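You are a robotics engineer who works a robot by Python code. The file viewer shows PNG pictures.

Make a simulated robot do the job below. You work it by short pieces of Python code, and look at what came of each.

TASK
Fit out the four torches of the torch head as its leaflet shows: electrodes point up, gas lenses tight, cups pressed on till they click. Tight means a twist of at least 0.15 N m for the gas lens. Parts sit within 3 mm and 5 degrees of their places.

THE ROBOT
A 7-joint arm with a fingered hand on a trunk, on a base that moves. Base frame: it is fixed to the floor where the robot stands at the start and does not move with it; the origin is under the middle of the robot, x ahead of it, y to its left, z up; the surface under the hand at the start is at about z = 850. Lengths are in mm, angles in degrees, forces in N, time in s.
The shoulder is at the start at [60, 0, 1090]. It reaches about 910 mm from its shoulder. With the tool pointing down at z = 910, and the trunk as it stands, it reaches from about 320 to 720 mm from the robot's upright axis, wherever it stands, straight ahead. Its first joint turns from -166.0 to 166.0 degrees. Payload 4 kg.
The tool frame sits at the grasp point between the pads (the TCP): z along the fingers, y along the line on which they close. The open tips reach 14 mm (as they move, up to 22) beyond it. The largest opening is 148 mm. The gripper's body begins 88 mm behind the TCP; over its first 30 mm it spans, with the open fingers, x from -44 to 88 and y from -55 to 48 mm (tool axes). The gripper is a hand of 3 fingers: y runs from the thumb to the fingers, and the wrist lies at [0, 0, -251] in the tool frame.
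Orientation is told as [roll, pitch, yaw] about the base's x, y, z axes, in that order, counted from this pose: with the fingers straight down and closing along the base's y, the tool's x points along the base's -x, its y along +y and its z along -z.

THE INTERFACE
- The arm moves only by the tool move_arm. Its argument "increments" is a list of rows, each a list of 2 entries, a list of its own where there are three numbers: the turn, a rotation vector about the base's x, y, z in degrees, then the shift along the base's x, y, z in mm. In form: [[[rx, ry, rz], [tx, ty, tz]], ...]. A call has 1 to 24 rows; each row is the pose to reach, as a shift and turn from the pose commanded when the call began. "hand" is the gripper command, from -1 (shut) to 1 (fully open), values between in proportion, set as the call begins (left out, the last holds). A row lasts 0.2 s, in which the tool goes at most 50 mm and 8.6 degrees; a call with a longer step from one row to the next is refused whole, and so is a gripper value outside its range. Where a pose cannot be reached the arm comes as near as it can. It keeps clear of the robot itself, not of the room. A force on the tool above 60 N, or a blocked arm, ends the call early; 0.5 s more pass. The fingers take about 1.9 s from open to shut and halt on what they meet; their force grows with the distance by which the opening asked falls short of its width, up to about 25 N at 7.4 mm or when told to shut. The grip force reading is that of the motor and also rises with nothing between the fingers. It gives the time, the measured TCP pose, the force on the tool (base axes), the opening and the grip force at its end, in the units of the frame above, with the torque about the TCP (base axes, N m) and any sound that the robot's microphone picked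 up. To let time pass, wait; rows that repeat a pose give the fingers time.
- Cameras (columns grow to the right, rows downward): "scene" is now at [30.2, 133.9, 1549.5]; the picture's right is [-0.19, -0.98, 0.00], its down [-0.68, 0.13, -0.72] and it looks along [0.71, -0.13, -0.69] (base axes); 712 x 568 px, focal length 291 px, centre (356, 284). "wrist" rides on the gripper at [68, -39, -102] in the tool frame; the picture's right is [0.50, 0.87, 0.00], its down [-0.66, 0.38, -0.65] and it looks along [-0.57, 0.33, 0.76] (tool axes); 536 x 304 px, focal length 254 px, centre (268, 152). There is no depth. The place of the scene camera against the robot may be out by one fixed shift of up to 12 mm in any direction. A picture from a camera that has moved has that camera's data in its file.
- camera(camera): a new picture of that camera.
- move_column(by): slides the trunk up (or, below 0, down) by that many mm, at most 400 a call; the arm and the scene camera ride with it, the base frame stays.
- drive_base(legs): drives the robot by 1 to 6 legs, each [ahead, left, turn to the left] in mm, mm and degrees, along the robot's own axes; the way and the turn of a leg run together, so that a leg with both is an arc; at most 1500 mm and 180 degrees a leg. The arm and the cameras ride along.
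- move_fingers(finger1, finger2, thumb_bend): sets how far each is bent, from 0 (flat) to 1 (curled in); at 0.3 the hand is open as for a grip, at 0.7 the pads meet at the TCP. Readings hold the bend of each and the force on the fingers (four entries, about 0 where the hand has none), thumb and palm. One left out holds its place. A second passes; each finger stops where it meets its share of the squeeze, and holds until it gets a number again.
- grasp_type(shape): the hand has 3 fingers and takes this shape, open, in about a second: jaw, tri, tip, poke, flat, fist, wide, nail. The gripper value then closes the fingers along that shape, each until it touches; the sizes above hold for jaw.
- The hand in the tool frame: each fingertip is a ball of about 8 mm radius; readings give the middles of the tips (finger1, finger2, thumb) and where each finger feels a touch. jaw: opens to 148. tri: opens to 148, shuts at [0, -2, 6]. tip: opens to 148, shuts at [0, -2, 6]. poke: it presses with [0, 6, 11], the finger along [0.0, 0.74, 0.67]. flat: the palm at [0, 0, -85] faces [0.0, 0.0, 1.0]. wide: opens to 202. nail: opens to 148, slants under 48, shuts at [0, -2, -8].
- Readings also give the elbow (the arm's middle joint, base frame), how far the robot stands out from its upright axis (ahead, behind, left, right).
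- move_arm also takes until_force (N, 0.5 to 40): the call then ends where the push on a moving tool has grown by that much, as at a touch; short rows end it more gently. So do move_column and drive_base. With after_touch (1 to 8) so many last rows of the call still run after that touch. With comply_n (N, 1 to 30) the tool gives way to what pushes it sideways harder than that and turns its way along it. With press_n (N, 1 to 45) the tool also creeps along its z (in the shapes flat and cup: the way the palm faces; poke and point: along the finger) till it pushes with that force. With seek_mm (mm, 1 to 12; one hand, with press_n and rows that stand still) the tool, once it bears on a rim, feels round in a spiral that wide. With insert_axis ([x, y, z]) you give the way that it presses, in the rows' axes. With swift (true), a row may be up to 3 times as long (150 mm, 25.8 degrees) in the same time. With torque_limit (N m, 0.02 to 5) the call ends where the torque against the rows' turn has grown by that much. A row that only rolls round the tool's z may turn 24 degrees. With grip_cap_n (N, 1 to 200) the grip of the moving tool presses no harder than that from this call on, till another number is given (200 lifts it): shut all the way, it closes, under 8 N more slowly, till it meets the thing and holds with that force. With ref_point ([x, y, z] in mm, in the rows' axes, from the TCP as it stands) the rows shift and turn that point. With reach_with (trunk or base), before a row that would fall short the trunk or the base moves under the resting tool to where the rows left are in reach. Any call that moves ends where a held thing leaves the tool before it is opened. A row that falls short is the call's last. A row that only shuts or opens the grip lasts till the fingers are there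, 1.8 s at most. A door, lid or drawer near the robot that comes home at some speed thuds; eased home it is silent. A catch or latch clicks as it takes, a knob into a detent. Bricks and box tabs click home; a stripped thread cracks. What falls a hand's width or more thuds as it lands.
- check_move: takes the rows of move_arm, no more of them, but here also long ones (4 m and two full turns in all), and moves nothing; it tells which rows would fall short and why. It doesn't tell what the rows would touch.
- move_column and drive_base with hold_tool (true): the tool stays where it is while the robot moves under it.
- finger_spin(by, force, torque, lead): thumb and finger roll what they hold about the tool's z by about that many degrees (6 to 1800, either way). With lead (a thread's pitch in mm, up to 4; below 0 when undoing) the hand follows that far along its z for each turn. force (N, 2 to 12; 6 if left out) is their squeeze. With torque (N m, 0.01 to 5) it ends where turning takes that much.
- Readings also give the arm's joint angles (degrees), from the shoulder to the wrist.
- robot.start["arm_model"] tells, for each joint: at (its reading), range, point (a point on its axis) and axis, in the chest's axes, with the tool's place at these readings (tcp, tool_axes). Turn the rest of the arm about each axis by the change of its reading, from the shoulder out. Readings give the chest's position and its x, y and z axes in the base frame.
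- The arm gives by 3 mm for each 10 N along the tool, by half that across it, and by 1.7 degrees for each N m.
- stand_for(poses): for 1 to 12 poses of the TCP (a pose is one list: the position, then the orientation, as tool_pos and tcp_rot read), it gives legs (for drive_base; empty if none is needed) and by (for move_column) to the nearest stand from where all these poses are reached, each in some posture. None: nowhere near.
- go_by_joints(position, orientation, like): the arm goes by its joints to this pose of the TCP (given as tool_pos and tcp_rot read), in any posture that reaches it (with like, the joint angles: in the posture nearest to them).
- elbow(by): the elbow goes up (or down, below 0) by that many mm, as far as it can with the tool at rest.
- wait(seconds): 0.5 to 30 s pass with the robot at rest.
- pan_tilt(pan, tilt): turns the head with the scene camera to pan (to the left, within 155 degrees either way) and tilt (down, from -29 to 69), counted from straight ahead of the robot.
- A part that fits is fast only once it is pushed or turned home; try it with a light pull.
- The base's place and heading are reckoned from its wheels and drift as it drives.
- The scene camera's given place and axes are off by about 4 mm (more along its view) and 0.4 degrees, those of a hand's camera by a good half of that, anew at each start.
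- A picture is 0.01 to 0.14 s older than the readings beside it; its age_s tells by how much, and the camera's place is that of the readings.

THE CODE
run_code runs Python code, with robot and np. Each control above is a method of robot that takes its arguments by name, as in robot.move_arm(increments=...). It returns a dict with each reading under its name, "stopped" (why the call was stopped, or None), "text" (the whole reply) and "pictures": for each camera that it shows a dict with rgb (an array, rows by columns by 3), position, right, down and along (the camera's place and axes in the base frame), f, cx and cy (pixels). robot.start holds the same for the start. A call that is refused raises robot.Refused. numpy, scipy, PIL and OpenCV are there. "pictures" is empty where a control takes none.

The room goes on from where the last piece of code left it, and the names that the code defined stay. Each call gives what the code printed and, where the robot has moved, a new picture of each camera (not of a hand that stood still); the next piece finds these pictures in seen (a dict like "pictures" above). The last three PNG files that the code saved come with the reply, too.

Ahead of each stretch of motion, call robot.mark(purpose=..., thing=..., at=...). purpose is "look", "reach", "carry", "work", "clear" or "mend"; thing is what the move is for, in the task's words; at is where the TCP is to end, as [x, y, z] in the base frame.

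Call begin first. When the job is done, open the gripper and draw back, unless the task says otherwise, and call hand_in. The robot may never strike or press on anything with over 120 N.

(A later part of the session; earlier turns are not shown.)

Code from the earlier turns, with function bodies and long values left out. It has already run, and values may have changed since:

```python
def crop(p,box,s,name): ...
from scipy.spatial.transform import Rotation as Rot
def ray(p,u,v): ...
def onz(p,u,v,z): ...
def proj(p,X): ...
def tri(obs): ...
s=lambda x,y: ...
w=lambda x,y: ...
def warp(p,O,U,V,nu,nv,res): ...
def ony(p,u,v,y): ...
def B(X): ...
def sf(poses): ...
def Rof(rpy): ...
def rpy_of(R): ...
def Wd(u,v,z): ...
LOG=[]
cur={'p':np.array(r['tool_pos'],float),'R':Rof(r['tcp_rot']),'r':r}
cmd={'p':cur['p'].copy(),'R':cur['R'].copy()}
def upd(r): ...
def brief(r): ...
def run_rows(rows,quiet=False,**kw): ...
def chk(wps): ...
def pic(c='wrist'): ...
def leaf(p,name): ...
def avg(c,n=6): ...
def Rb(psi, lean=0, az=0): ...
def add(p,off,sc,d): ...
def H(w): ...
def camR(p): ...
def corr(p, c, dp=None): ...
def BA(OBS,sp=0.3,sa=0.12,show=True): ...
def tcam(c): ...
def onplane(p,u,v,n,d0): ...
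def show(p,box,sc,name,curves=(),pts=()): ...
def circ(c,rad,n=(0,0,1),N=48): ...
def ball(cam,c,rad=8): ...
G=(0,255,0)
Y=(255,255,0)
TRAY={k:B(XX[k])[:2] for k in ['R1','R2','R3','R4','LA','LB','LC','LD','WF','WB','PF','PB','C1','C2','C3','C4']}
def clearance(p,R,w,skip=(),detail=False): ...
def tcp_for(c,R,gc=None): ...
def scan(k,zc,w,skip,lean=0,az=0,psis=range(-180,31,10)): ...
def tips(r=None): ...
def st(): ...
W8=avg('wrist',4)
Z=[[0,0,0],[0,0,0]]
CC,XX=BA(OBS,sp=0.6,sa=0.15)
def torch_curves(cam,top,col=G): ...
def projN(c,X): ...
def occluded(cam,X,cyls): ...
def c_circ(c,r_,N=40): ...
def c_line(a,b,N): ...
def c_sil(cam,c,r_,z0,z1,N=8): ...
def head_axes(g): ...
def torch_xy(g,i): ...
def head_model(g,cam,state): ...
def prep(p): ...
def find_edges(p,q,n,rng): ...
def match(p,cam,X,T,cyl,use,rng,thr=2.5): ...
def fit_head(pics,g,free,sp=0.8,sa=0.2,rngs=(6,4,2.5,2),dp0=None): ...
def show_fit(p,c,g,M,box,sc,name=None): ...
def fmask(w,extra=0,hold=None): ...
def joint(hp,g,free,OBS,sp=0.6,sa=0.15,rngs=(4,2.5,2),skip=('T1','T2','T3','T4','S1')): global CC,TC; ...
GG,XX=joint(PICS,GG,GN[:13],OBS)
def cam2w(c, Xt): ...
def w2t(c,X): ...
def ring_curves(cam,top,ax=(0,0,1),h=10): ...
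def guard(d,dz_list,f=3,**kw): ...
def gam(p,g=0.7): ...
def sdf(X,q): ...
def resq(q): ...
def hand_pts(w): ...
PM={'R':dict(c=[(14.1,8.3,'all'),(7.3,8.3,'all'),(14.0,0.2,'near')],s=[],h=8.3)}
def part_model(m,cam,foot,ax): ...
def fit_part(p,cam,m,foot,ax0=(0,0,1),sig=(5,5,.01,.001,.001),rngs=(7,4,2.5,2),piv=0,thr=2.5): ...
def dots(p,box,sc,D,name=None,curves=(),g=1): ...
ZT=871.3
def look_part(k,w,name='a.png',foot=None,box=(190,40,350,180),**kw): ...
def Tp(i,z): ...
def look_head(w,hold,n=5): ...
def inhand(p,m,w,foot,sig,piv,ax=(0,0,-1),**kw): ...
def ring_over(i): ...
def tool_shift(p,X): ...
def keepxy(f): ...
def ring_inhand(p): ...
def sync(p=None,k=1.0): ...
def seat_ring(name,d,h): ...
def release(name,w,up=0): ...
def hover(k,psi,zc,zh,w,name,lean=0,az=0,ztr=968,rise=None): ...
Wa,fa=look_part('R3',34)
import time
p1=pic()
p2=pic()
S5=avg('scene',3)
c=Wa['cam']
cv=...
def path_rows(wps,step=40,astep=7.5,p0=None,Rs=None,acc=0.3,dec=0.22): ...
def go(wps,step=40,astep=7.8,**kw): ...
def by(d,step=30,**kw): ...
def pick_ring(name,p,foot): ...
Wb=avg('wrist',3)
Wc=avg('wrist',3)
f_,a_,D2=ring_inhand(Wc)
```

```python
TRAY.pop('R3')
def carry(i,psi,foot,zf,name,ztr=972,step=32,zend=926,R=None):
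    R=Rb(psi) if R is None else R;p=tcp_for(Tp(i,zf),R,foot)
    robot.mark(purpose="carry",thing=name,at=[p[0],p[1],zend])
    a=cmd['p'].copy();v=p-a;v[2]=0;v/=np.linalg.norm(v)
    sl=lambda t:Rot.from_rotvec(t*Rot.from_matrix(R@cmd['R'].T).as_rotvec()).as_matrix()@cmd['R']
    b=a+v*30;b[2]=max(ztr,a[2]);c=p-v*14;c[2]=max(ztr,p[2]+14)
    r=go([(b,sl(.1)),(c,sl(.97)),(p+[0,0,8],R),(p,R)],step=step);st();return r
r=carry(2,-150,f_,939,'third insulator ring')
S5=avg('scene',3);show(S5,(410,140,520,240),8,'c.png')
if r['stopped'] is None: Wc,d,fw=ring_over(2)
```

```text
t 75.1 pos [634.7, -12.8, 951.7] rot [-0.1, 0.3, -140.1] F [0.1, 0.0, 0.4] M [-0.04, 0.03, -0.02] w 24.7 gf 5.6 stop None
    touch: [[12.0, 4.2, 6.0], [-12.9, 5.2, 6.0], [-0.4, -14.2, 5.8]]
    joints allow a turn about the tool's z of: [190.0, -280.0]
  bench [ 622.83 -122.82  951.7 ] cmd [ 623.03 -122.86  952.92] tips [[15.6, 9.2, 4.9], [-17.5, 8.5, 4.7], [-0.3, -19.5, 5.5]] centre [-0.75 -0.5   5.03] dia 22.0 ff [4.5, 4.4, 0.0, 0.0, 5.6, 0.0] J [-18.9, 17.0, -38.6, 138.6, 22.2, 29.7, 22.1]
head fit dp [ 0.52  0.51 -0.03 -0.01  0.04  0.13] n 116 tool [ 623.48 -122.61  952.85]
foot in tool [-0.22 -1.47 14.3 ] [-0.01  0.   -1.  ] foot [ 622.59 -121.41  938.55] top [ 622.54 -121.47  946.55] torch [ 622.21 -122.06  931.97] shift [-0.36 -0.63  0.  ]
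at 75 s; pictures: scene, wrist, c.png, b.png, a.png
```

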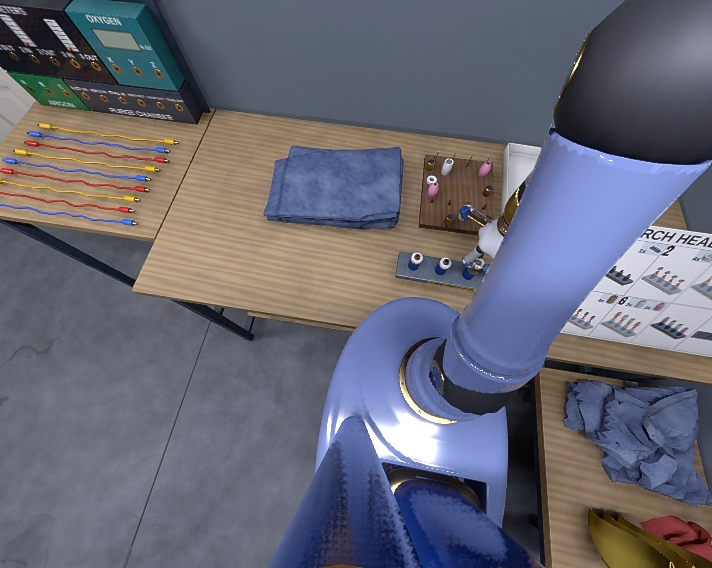

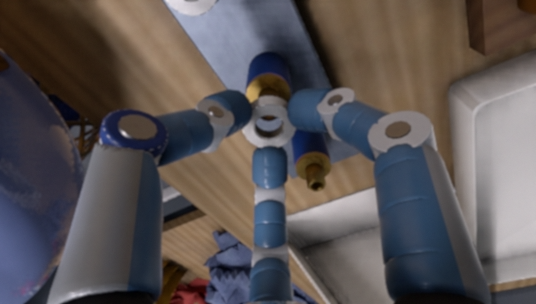

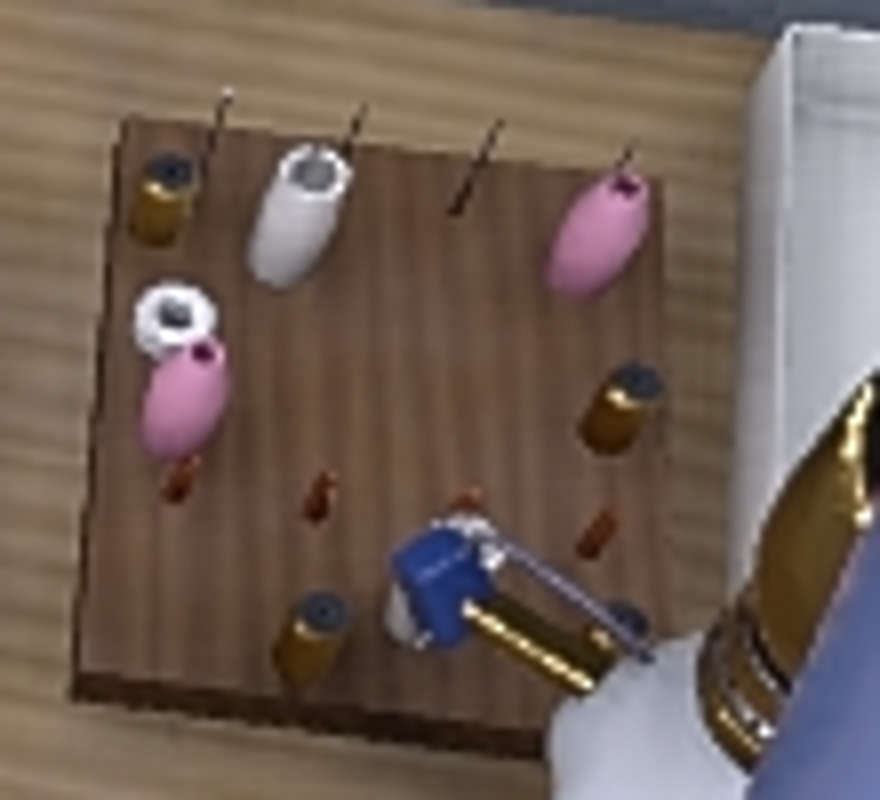

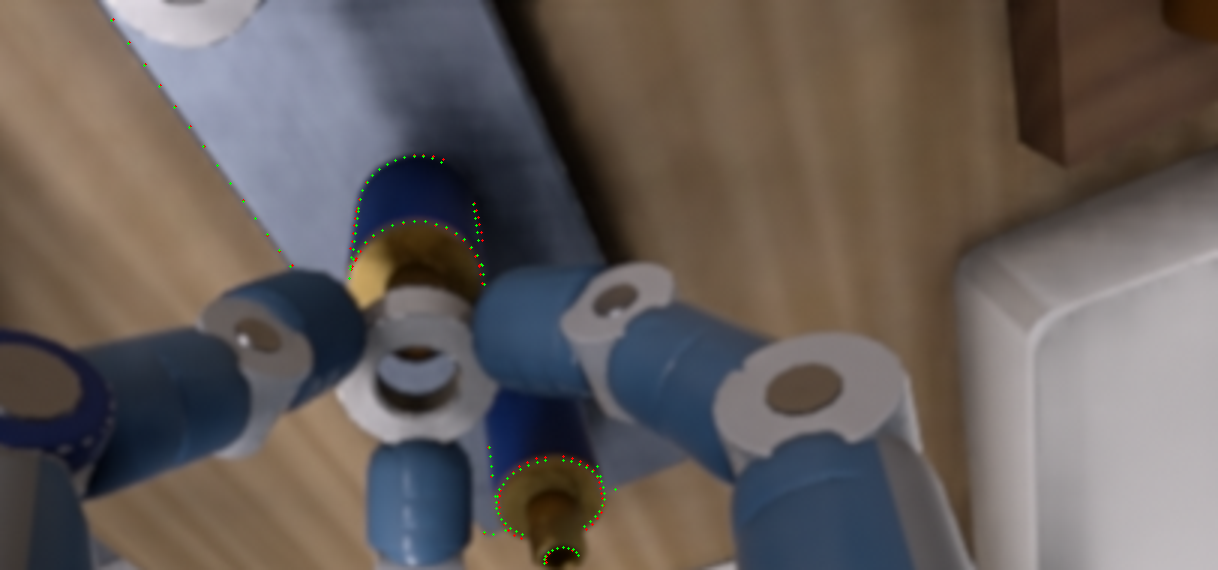

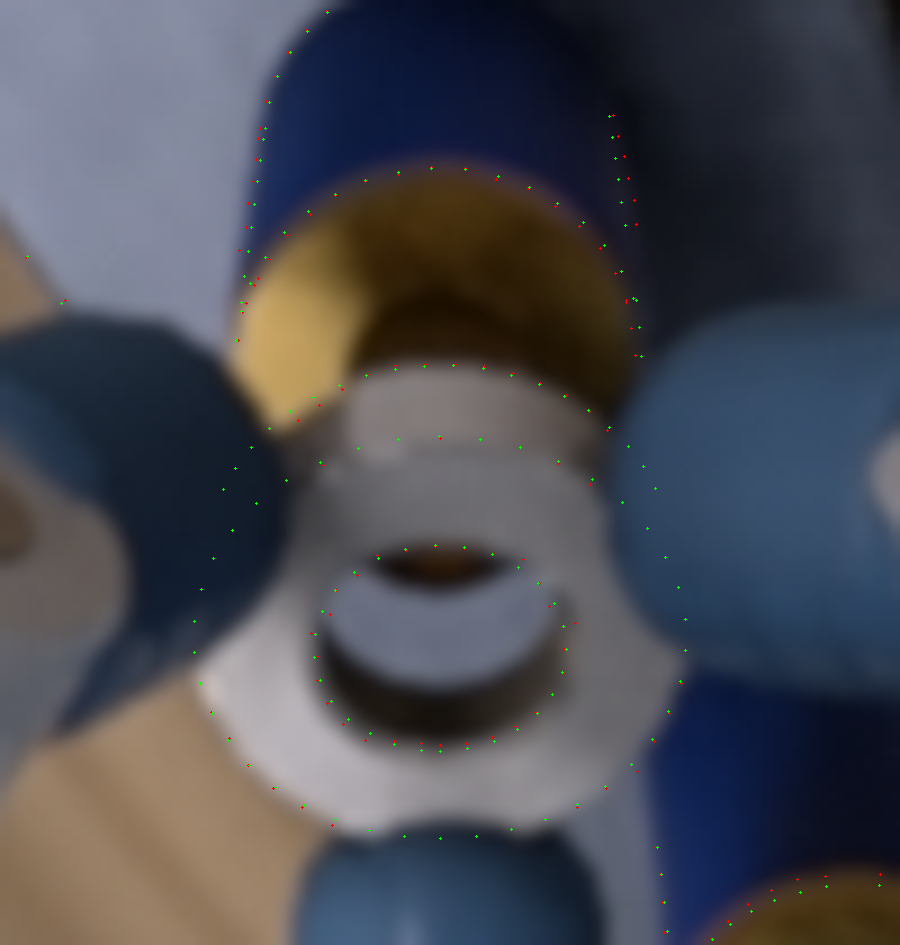

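```python
sc=lambda x,y,z:B(onz(S5,410+x/8,140+y/8,z))[:2]
off=np.mean([TRAY['LC']-sc(641,381,899.5),TRAY['WB']-sc(315,173,914.5),TRAY['PF']-sc(203,351,914.5),TRAY['LA']-sc(325,610,899.5)],0)
TRAY['PB']=sc(627,186,914.5)+off;print(off,TRAY['PB'],sc(315,173,914.5)+off,sc(172,172,899.5)+off,sc(176,313,879.6)+off,TRAY['LD'],TRAY['R4'])
r=seat_ring('third insulator ring',Wd(-0.4,-0.6,0),6.5)
assert cur['p'][2]<929.5
def hover(k,psi,zc,zh,w,name,lean=0,az=0,ztr=975,rise=None):
    R=Rb(psi,lean,az);p=tcp_for(Wd(*TRAY[k],zc),R);ph=p.copy();ph[2]=zh
    robot.mark(purpose="reach",thing=name,at=p.tolist())
    a=cmd['p'].copy();a[2]=max(a[2],ztr-10 if rise is None else rise);v=ph-a;v[2]=0;v/=np.linalg.norm(v)
    sl=lambda t:Rot.from_rotvec(t*Rot.from_matrix(R@cmd['R'].T).as_rotvec()).as_matrix()@cmd['R']
    b=a+v*25;b[2]=max(ztr,a[2]);c=ph-v*22;c[2]=max(975,zh+22)
    wps=([(a,cmd['R'])] if a[2]>cmd['p'][2]+1 else [])+[(b,sl(.1)),(c,sl(.95)),(ph+[0,0,12],R),(ph,R)]
    r=go(wps,step=34,hand=H(w));st();return r
release('third insulator ring',34);STATE=[1,1,1,0]
r=hover('R4',-165,ZT+8,942,34,'fourth insulator ring')
Wa,fa=look_part('R4',34,name='b.png')
```

```text
[-2.31 -7.15] [ 969.62 -155.49] [956.03 -42.65] [962.63   6.66] [914.95  -3.46] [966.39   6.97] [915.65  -3.21]
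t 78.4 pos [635.1, -13.2, 926.4] rot [-0.1, 0.3, -140.1] F [0.0, 0.2, 1.0] M [-0.01, -0.01, 0.0] w 25.5 gf 5.9 stop stopped in row 13: the force on the tool changed by as much as was asked; the commanded pose now lies on the row's line, as far along as the tool got
    touch: [[11.8, 4.6, 6.4], [-13.4, 5.0, 5.8], [0.5, -14.0, 6.6]]
    joints allow a turn about the tool's z of: [190.0, -280.0]
    stopped in row 13: the force on the tool changed by as much as was asked; the commanded pose now lies on the row's line, as far along as the tool got
  bench [ 623.16 -123.28  926.4 ] cmd [ 622.63 -123.46  926.4 ] tips [[15.6, 9.2, 4.9], [-17.5, 8.5, 4.7], [-0.1, -20.5, 5.6]] centre [-0.74 -1.16  5.07] dia 22.7 ff [5.2, 4.7, 0.0, 0.0, 6.6, 0.0] J [-13.6, 21.4, -33.3, 139.1, 28.5, 25.4, 16.1]
t 83.2 pos [902.8, 156.2, 941.2] rot [0.2, -0.1, -155.0] F [-2.1, -0.6, 1.6] M [-0.01, -0.03, -0.02] w 35.2 gf 0.2 stop None
    joints allow a turn about the tool's z of: [120.0, -270.0]
  bench [916.21  -2.94 941.2 ] cmd [915.59  -3.74 942.  ] tips [[22.1, 11.6, 5.7], [-22.2, 12.4, 4.9], [0.2, -24.2, 5.9]] centre [-0.25  0.68  5.5 ] dia 33.8 ff [0.0, 0.0, 0.1, 0.0, 0.0, 0.0] J [-21.7, 56.2, -33.3, 70.2, 30.8, 62.2, 61.0]
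R4 seen at [914.99  -4.09 871.3 ] map [915.65  -3.21] in tool [-1.9   0.28 70.74] tool by camera [916.73  -2.99 942.03]
at 83 s; pictures: scene, wrist, a.png, b.png
```

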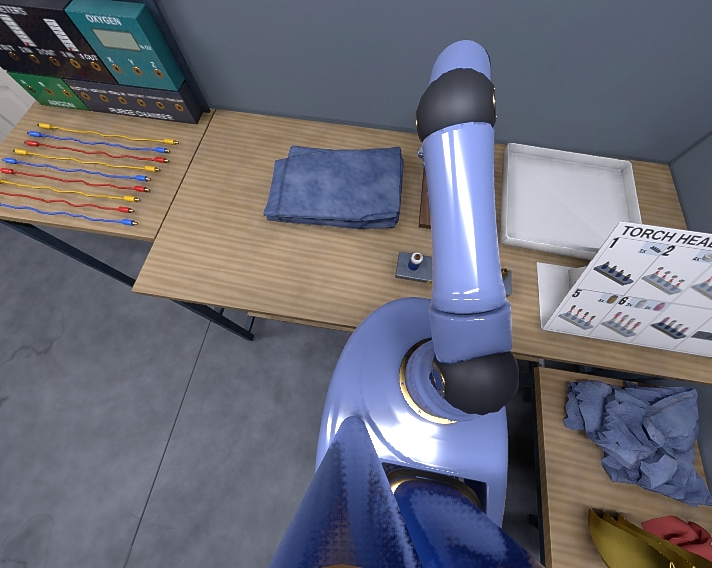

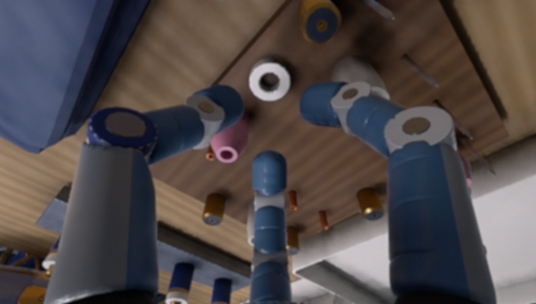

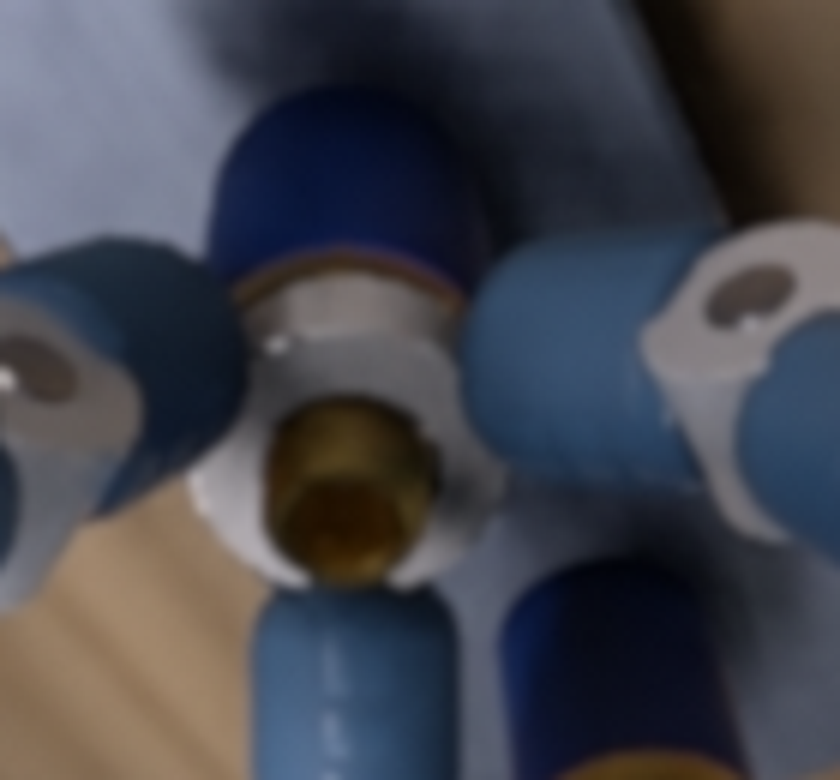

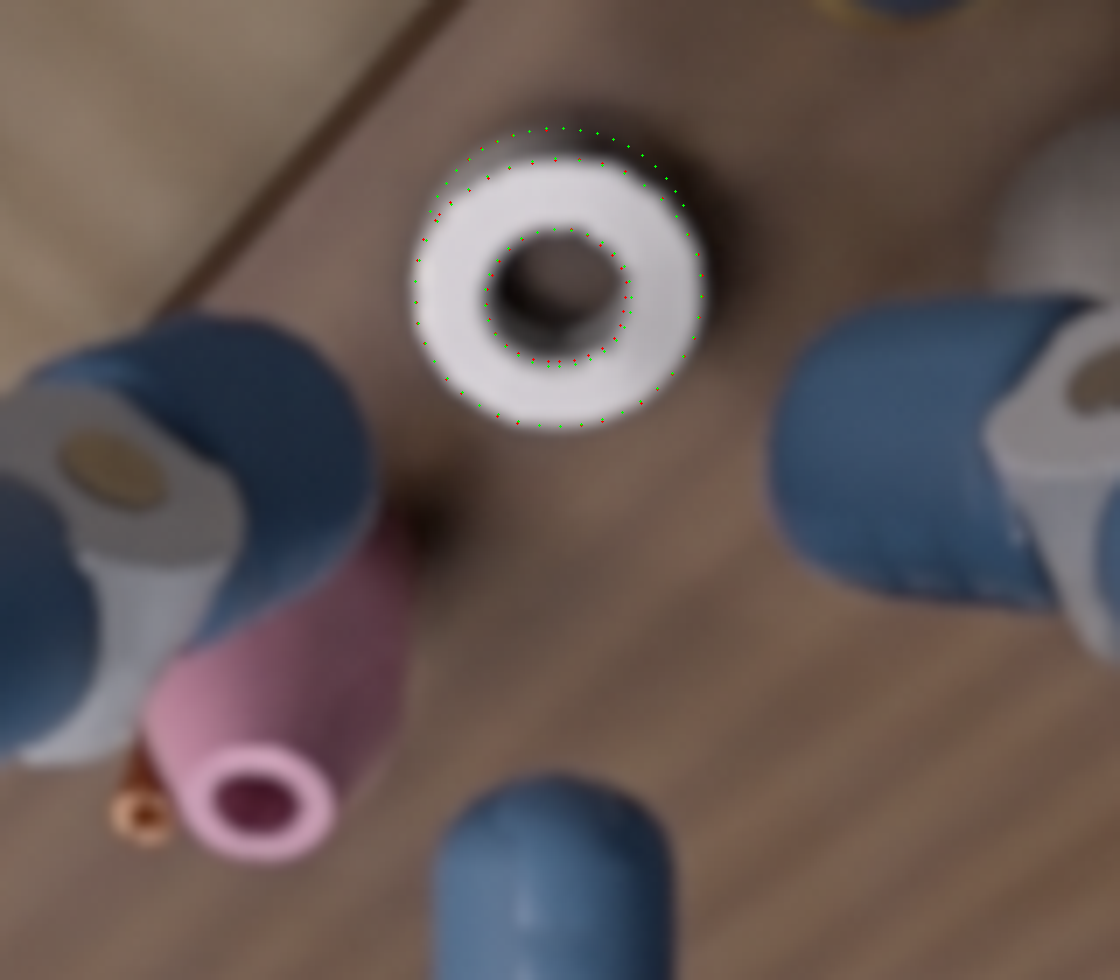

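```python
c=Wa['cam'];show(gam(Wa,.7),(280,0,520,200),6,'a.png',[(c,circ(Wd(*TRAY['LD'],899.5),8),G),(c,circ(Wd(*TRAY['WB'],ZT),12),G)]+[(c,np.array([Wd(*TRAY[k],ZT),Wd(*TRAY[k],918)]),Y) for k in('E1','E2','E3','E4')])
print(B(onz(c,322,24.5,899.5)),B(onz(c,190+257/7,40+805/7,914.5)))
TRAY['R4']=B(fa)[:2];TRAY['LD']=B(onz(c,322,24.5,899.5))[:2]
scan('R4',ZT+8.5,34,[],psis=range(-175,-158,2))
```

```text
[964.19   6.78 899.5 ] [868.66  -8.72 914.5 ]
R4 -175:-2.8WB -173:-1.4WB -171:-0.1WB -169:1.4WB -167:2.8WB -165:4.3WB -163:3.2LD -161:2.0LD -159:0.8LD
at 83 s; pictures: a.png
```

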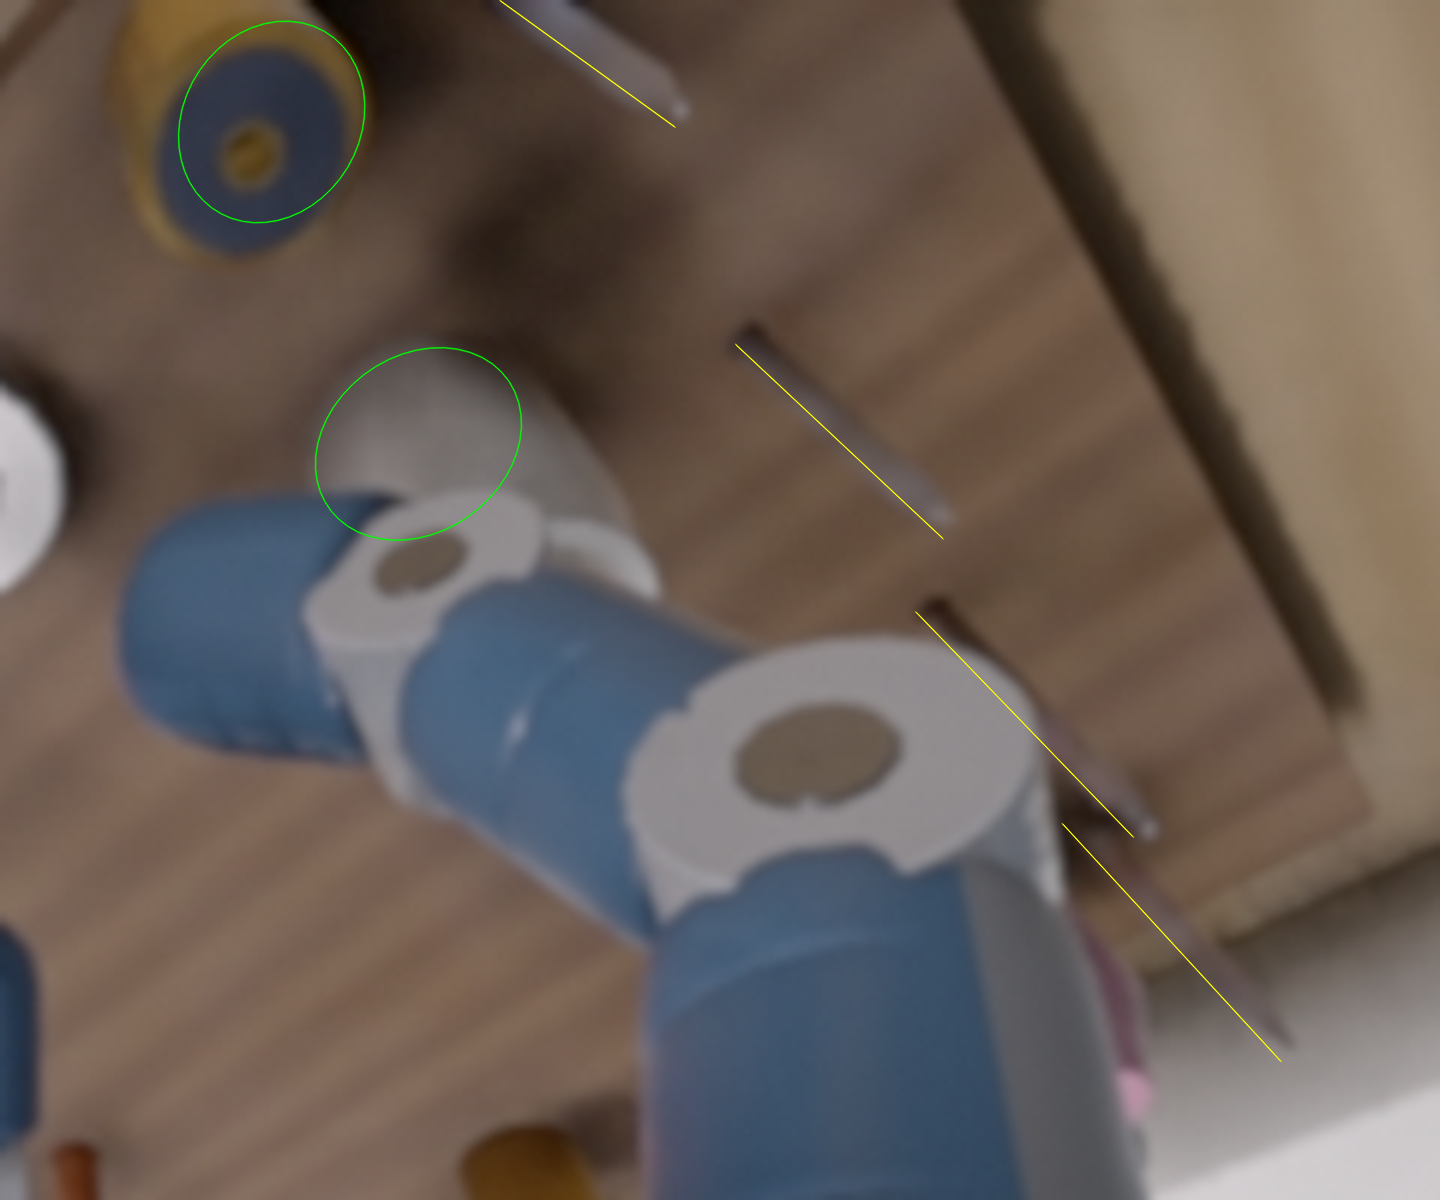

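```python
WE=Wa;add(WE,(280,0),6,dict(E1t=(685,112),E2t=(950,520),E2b=(748,333),E3t=(1150,830),E3b=(935,607),E4t=(1291,1047),LD=(252,154)))
r=pick_ring('fourth insulator ring',Wa,fa)
robot.mark(purpose="carry",thing="fourth insulator ring",at=Tp(3,926).tolist())
r=by([0,0,72],step=18);st();Wc=avg('wrist',3);sync(Wc);f_,a_,D2=ring_inhand(Wc);TRAY.pop('R4')
r=carry(3,-165,f_,939,'fourth insulator ring')
if r['stopped'] is None: Wc,d,fw=ring_over(3)
```

```text
t 86.7 pos [901.3, 153.4, 884.4] rot [0.2, 0.0, -155.0] F [-0.4, -0.1, 6.3] M [0.01, 0.03, 0.01] w 33.1 gf 0.1 stop None
    mean force: [-0.26, 0.19, 4.83]
    touch: [[20.2, 11.9, 14.4], [-19.3, 11.8, 14.6], [-3.2, -26.2, 14.7]]
    joints allow a turn about the tool's z of: [120.0, -280.0]
  bench [914.24  -5.44 884.4 ] cmd [913.76  -5.04 884.4 ] tips [[21.8, 12.4, 6.4], [-20.9, 11.8, 5.5], [0.2, -24.2, 5.9]] centre [0.62 0.23 5.93] dia 32.9 ff [1.8, 2.3, 0.0, 0.0, 1.7, 0.0] J [-20.5, 60.8, -30.9, 71.4, 32.5, 56.2, 59.7]
t 87.8 pos [901.5, 154.6, 884.6] rot [0.1, 0.1, -155.0] F [-0.3, 0.8, 5.9] M [0.08, 0.04, -0.04] w 23.7 gf 6.2 stop None
    mean force: [-0.39, 0.41, 7.51]
    touch: [[13.1, 5.2, 8.8], [-13.1, 6.3, 7.1], [-0.1, -16.5, 9.1]]
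    joints allow a turn about the tool's z of: [120.0, -280.0]
  bench [914.65  -4.29 884.6 ] cmd [913.76  -5.04 884.6 ] tips [[16.3, 10.0, 6.4], [-16.6, 9.8, 5.2], [-0.1, -19.4, 6.4]] centre [-0.09 -0.13  6.  ] dia 22.5 ff [7.0, 6.0, 0.0, 0.1, 8.7, 0.0] J [-20.4, 60.9, -30.9, 71.3, 32.5, 56.2, 59.6]
t 89.6 pos [901.8, 153.7, 954.8] rot [0.2, 0.0, -155.1] F [-0.2, -1.1, 0.0] M [0.01, 0.02, 0.0] w 23.8 gf 6.8 stop None
    touch: [[11.8, 5.2, 6.8], [-11.4, 5.1, 5.0], [0.2, -14.1, 5.9]]
    joints allow a turn about the tool's z of: [120.0, -270.0]
  bench [914.79  -5.23 954.8 ] cmd [913.76  -5.04 953.6 ] tips [[15.6, 9.3, 6.1], [-16.6, 9.8, 5.2], [-0.1, -19.4, 6.4]] centre [-0.66 -0.45  5.9 ] dia 21.9 ff [5.3, 5.0, 0.0, 0.1, 6.0, 0.0] J [-21.4, 54.5, -32.9, 70.6, 29.5, 63.0, 61.4]
in hand [-0.34 -1.1  14.71] [-0.04  0.03 -1.  ]
t 92.9 pos [646.6, -85.7, 954.2] rot [0.2, -0.1, -155.0] F [0.6, -0.2, 0.2] M [-0.04, 0.0, 0.01] w 23.8 gf 6.1 stop None
    touch: [[12.1, 4.4, 5.6], [-12.3, 5.4, 5.4], [0.1, -14.1, 6.2]]
    joints allow a turn about the tool's z of: [190.0, -280.0]
  bench [ 621.9  -196.68  954.2 ] cmd [ 622.04 -194.85  953.71] tips [[15.6, 9.3, 6.1], [-16.9, 8.6, 5.1], [-0.1, -19.4, 6.4]] centre [-0.45 -0.57  5.87] dia 21.7 ff [4.6, 4.9, 0.0, 0.0, 6.4, 0.1] J [-7.5, 21.2, -40.5, 133.1, 25.2, 32.9, 22.3]
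head fit dp [ 0.02  0.48  2.88 -0.1   0.16  0.06] n 88 tool [ 623.23 -195.81  956.44]
foot in tool [-0.42 -1.56 14.68] [ 0.01  0.04 -1.  ] foot [ 622.38 -194.48  941.76] top [ 622.55 -194.77  949.76] torch [ 621.42 -193.87  931.97] shift [-1.01  0.7   0.  ]
at 93 s; pictures: scene, wrist, b.png, a.png
```

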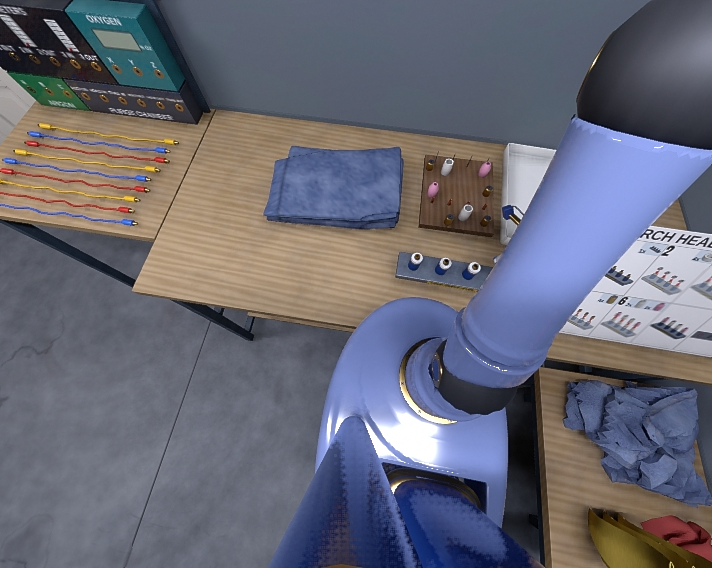

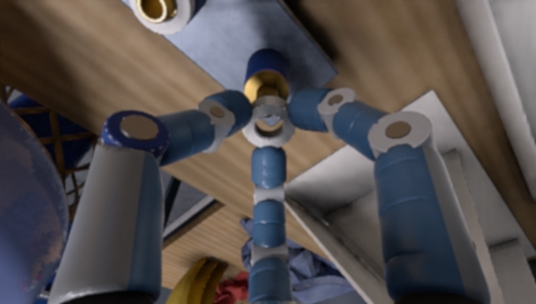

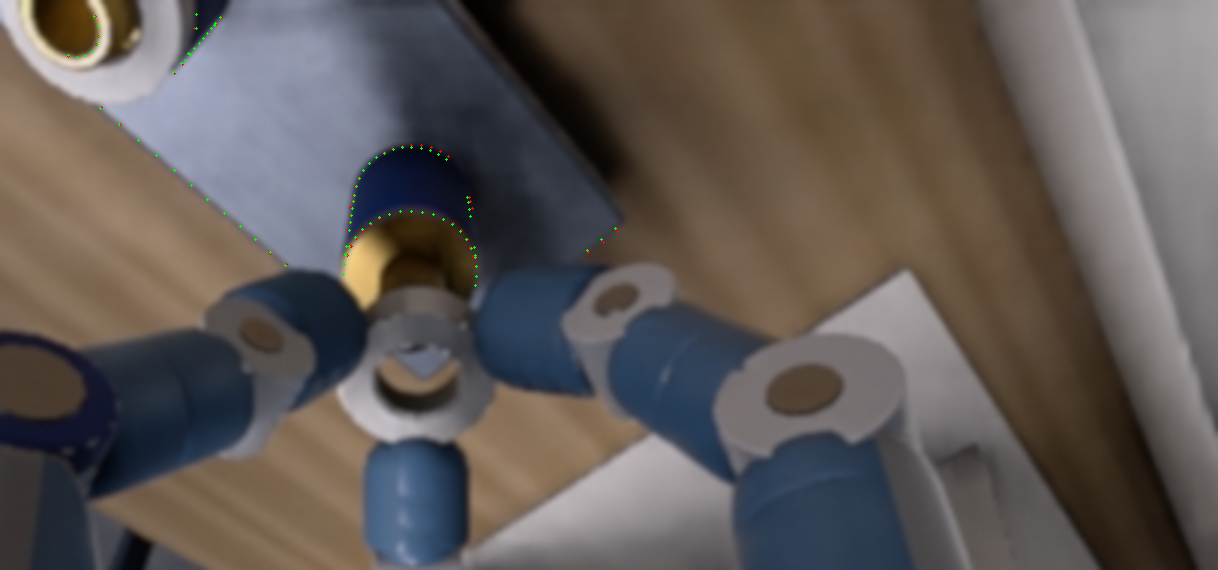

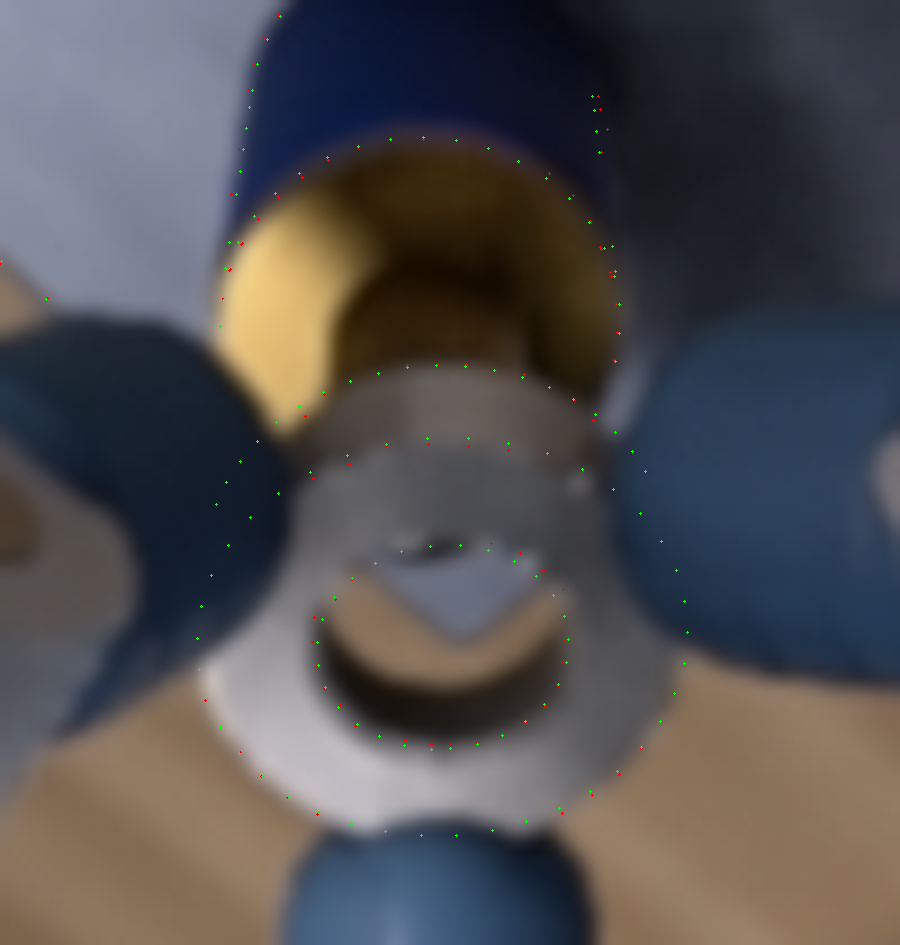

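```python
for sp in (0.25,0.5,1.2):
    g_,cs,dp,M=fit_head([Wc],GG,[],sp=sp,sa=0.15,rngs=(6,4,2.5,2));X=head_model(GG,cs[0],Wc['state'])[0][M[0][0]]
    e=((projN(cs[0],X)-M[0][1])*M[0][2]).sum(1)
    print(sp,dp[0],'rms',np.sqrt(np.mean(np.minimum(e**2,1))),'shift',B(Tp(3,0)-cam2w(cs[0],[-0.4,-1.4,12.5]))[:2])
print(B(cam2w(corr(Wc,CC),[0,0,0])))
```

```text
0.25 [ 0.01  0.43  2.84 -0.07  0.17  0.05] rms 0.440687898009145 shift [-1.01  0.78]
0.5 [ 0.02  0.45  2.85 -0.08  0.17  0.05] rms 0.4399667932389732 shift [-1.02  0.77]
1.2 [ 0.02  0.48  2.88 -0.1   0.16  0.06] rms 0.4400333673310431 shift [-1.02  0.75]
[ 623.12 -196.28  953.56]
at 93 s; pictures: none, as the robot has not moved
```

```python
r=seat_ring('fourth insulator ring',Wd(-0.55,1.2,0),7.5)
```

```text
t 96.2 pos [645.2, -83.1, 926.9] rot [0.2, 0.0, -155.0] F [0.5, -0.1, 1.6] M [-0.02, 0.0, 0.01] w 23.9 gf 6.0 stop stopped in row 13: the force on the tool changed by as much as was asked; the commanded pose now lies on the row's line, as far along as the tool got
    touch: [[12.2, 4.7, 5.7], [-12.1, 6.1, 5.6], [0.3, -13.5, 6.2]]
    joints allow a turn about the tool's z of: [190.0, -280.0]
    stopped in row 13: the force on the tool changed by as much as was asked; the commanded pose now lies on the row's line, as far along as the tool got
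  bench [ 620.97 -193.88  926.9 ] cmd [ 621.49 -193.65  926.9 ] tips [[17.1, 8.6, 4.9], [-16.9, 8.6, 5.1], [-0.1, -19.4, 6.4]] centre [ 0.1  -0.24  5.47] dia 22.3 ff [4.9, 4.8, 0.1, 0.1, 6.6, 0.1] J [-3.2, 25.1, -35.5, 134.0, 30.7, 28.5, 17.7]
at 96 s; pictures: scene, wrist, a.png
```

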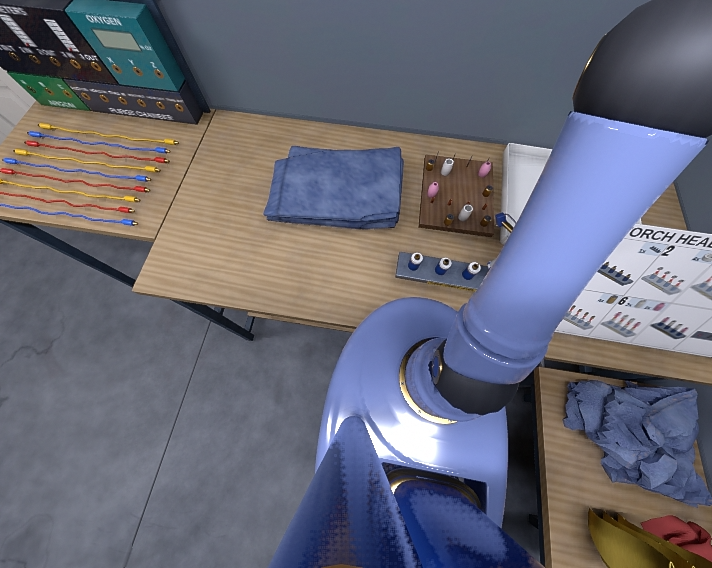

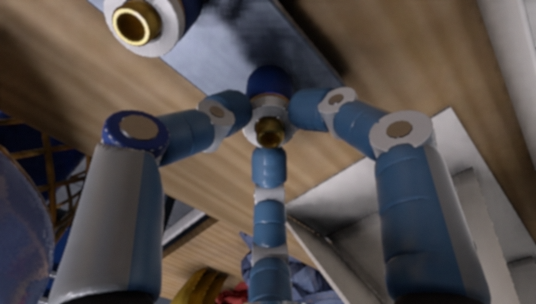

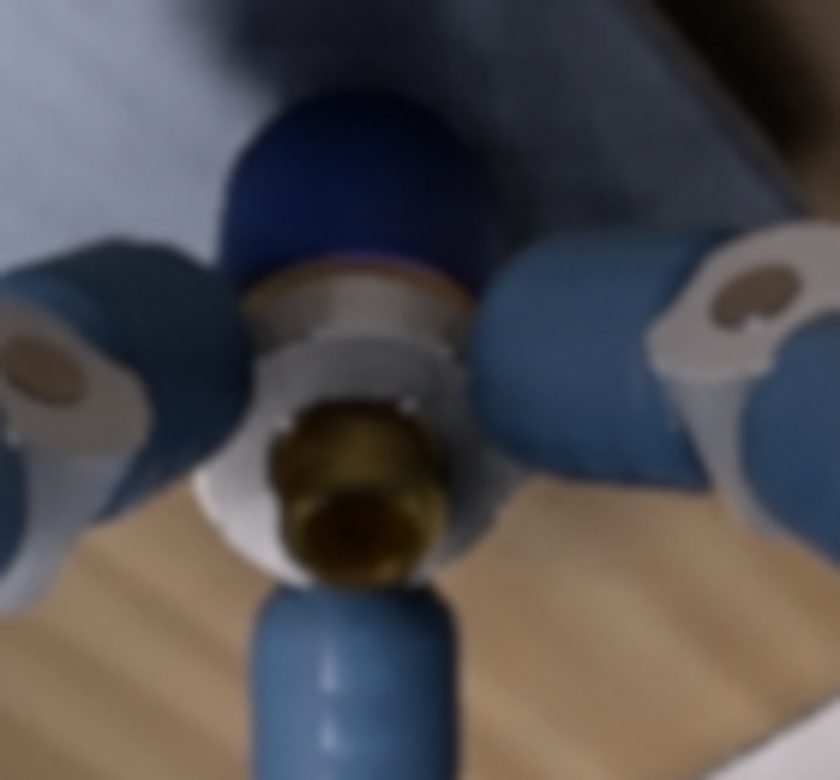

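```python
W17=avg('wrist',3)
for k in ['C4','C3','C2','C1']: scan(k,887.5,20,[],psis=range(-220,-89,10))
scan('C1',887.5,18,[],psis=range(-210,-195,2))
show(gam(Wa,.8),(195,115,265,175),14,'a.png');show(gam(W8,.8),(300,115,350,170),14,'b.png');
```

```text
C4 -220:4.7LB -210:3.4LB -200:4.0LB -190:6.4LB -180:10.2LB -170:7.1LC -160:5.5LC -150:5.7LC -140:7.6LC -130:11.1LC -120:11.4LB -110:7.3LB -100:4.4LB -90:3.3LB
C3 -220:-16.7WF -210:-13.7WF -200:-8.4WF -190:-2.6WF -180:3.0WF -170:8.3WF -160:11.5WF -150:6.8WF -140:1.5WF -130:-4.3WF -120:-10.0WF -110:-15.0WF -100:-16.7WF -90:-13.3WF
C2 -220:3.0PF -210:1.0PF -200:1.6PF -190:4.5PF -180:2.2WF -170:-0.9WF -160:-1.7WF -150:0.2WF -140:4.3WF -130:9.6WF -120:11.6C3 -110:7.4PF -100:3.5PF -90:1.5PF
C1 -220:-2.4PF -210:1.2PF -200:1.9PF -190:-1.6PF -180:-5.6PF -170:-10.1PF -160:-14.9PF -150:-19.8PF -140:-21.2PF -130:-16.2PF -120:-11.3PF -110:-6.7PF -100:-2.6PF -90:1.1PF
C1 -210:1.1PF -208:1.8PF -206:2.4PF -204:3.0PF -202:2.4PF -200:1.8PF -198:1.1PF -196:0.5PF
at 96 s; pictures: a.png, b.png
```

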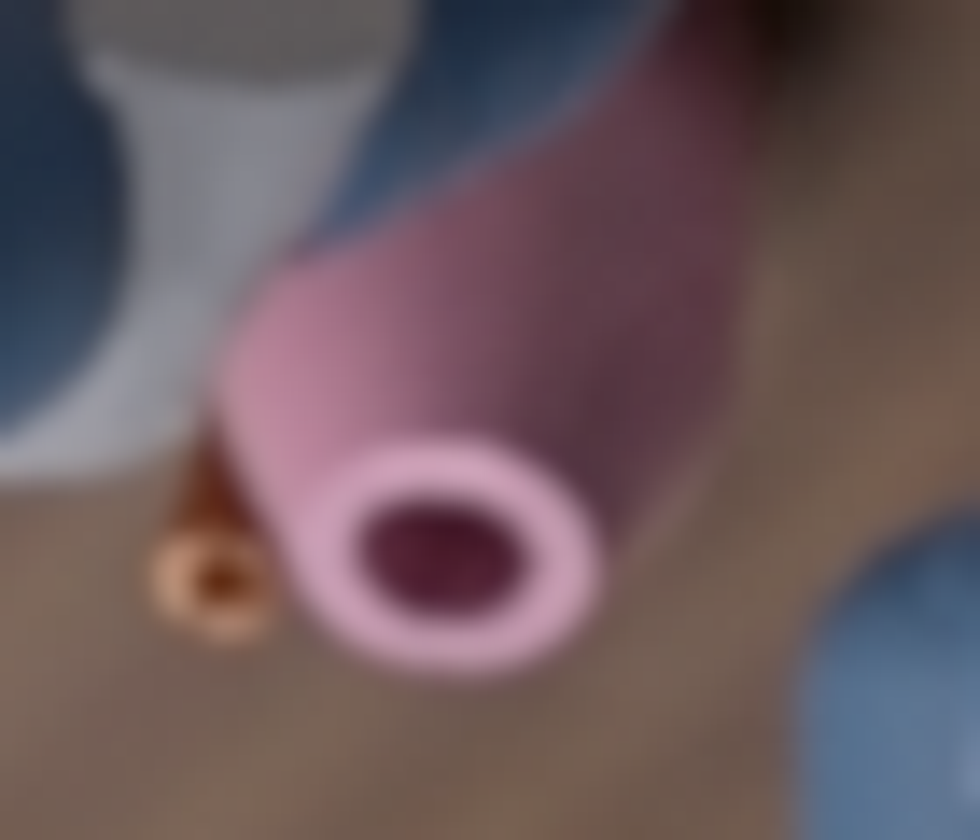

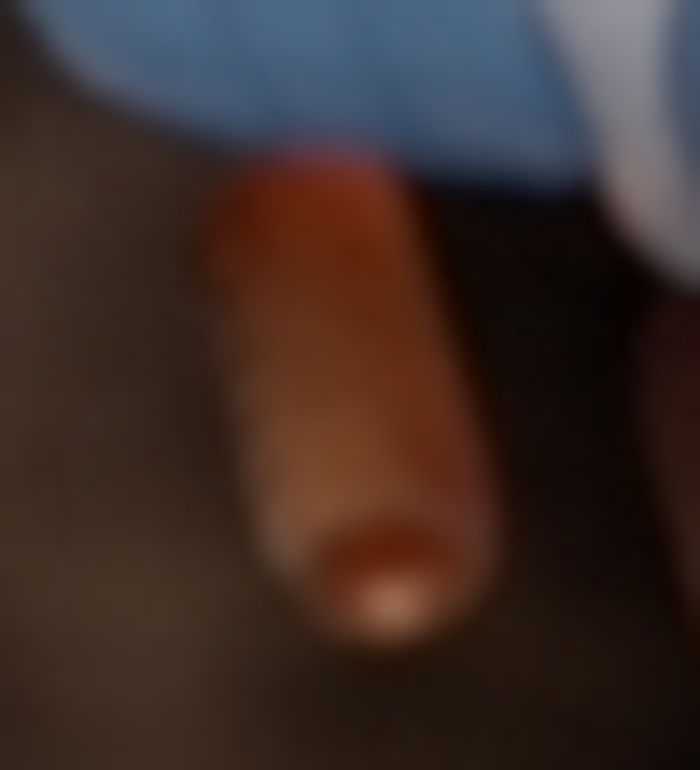

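```python
def release_up(name,w,h=32,nz=2):
    robot.mark(purpose="clear",thing=name,at=(cmd['p']+[0,0,h]).tolist())
    rows=[Z]*nz+path_rows([(cmd['p']+[0,0,h],cmd['R'])],24,acc=0.25,dec=0.6)
    return run_rows(rows,hand=H(w),quiet=True)
PM['C']=dict(c=[(3.1,20.8,'all'),(3.1,0,'near')],s=[(3.15,1,19.5)],h=21)
release_up('fourth insulator ring',35,nz=3);STATE=[1,1,1,1]
W18=look_head(35,None,4)
r=hover('C4',-180,887.5,935,20,'first collet',rise=0)
Wa,fa=look_part('C4',20,box=(220,50,320,150),rngs=(4,3,2,1.5))
dots(W18,(100,0,536,190),3,[W18['D']],'b.png');
```

```text
head fit dp [-0.01  0.48  1.35  0.06  0.05 -0.03] n 115 tool [ 622.92 -194.3   960.66]
t 101.4 pos [856.6, -14.3, 933.8] rot [-0.1, -0.2, -170.4] F [0.3, -0.9, -0.4] M [0.02, -0.02, 0.0] w 19.9 gf 0.0 stop None
    joints allow a turn about the tool's z of: [140.0, -290.0]
  bench [ 841.1  -162.83  933.8 ] cmd [ 841.91 -161.75  935.  ] tips [[15.0, 7.5, 5.7], [-14.3, 8.4, 6.5], [-0.2, -18.3, 5.8]] centre [ 0.07 -1.08  6.  ] dia 18.4 ff [0.1, 0.0, 0.0, 0.1, 0.1, 0.0] J [-9.7, 48.4, -35.3, 89.3, 32.7, 53.2, 53.6]
C4 seen at [ 842.38 -160.39  871.3 ] map [ 842.11 -161.25] in tool [ 2.1  -2.23 64.18] tool by camera [ 840.48 -162.69  935.48]
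at 101 s; pictures: scene, wrist, a.png, b.png
```

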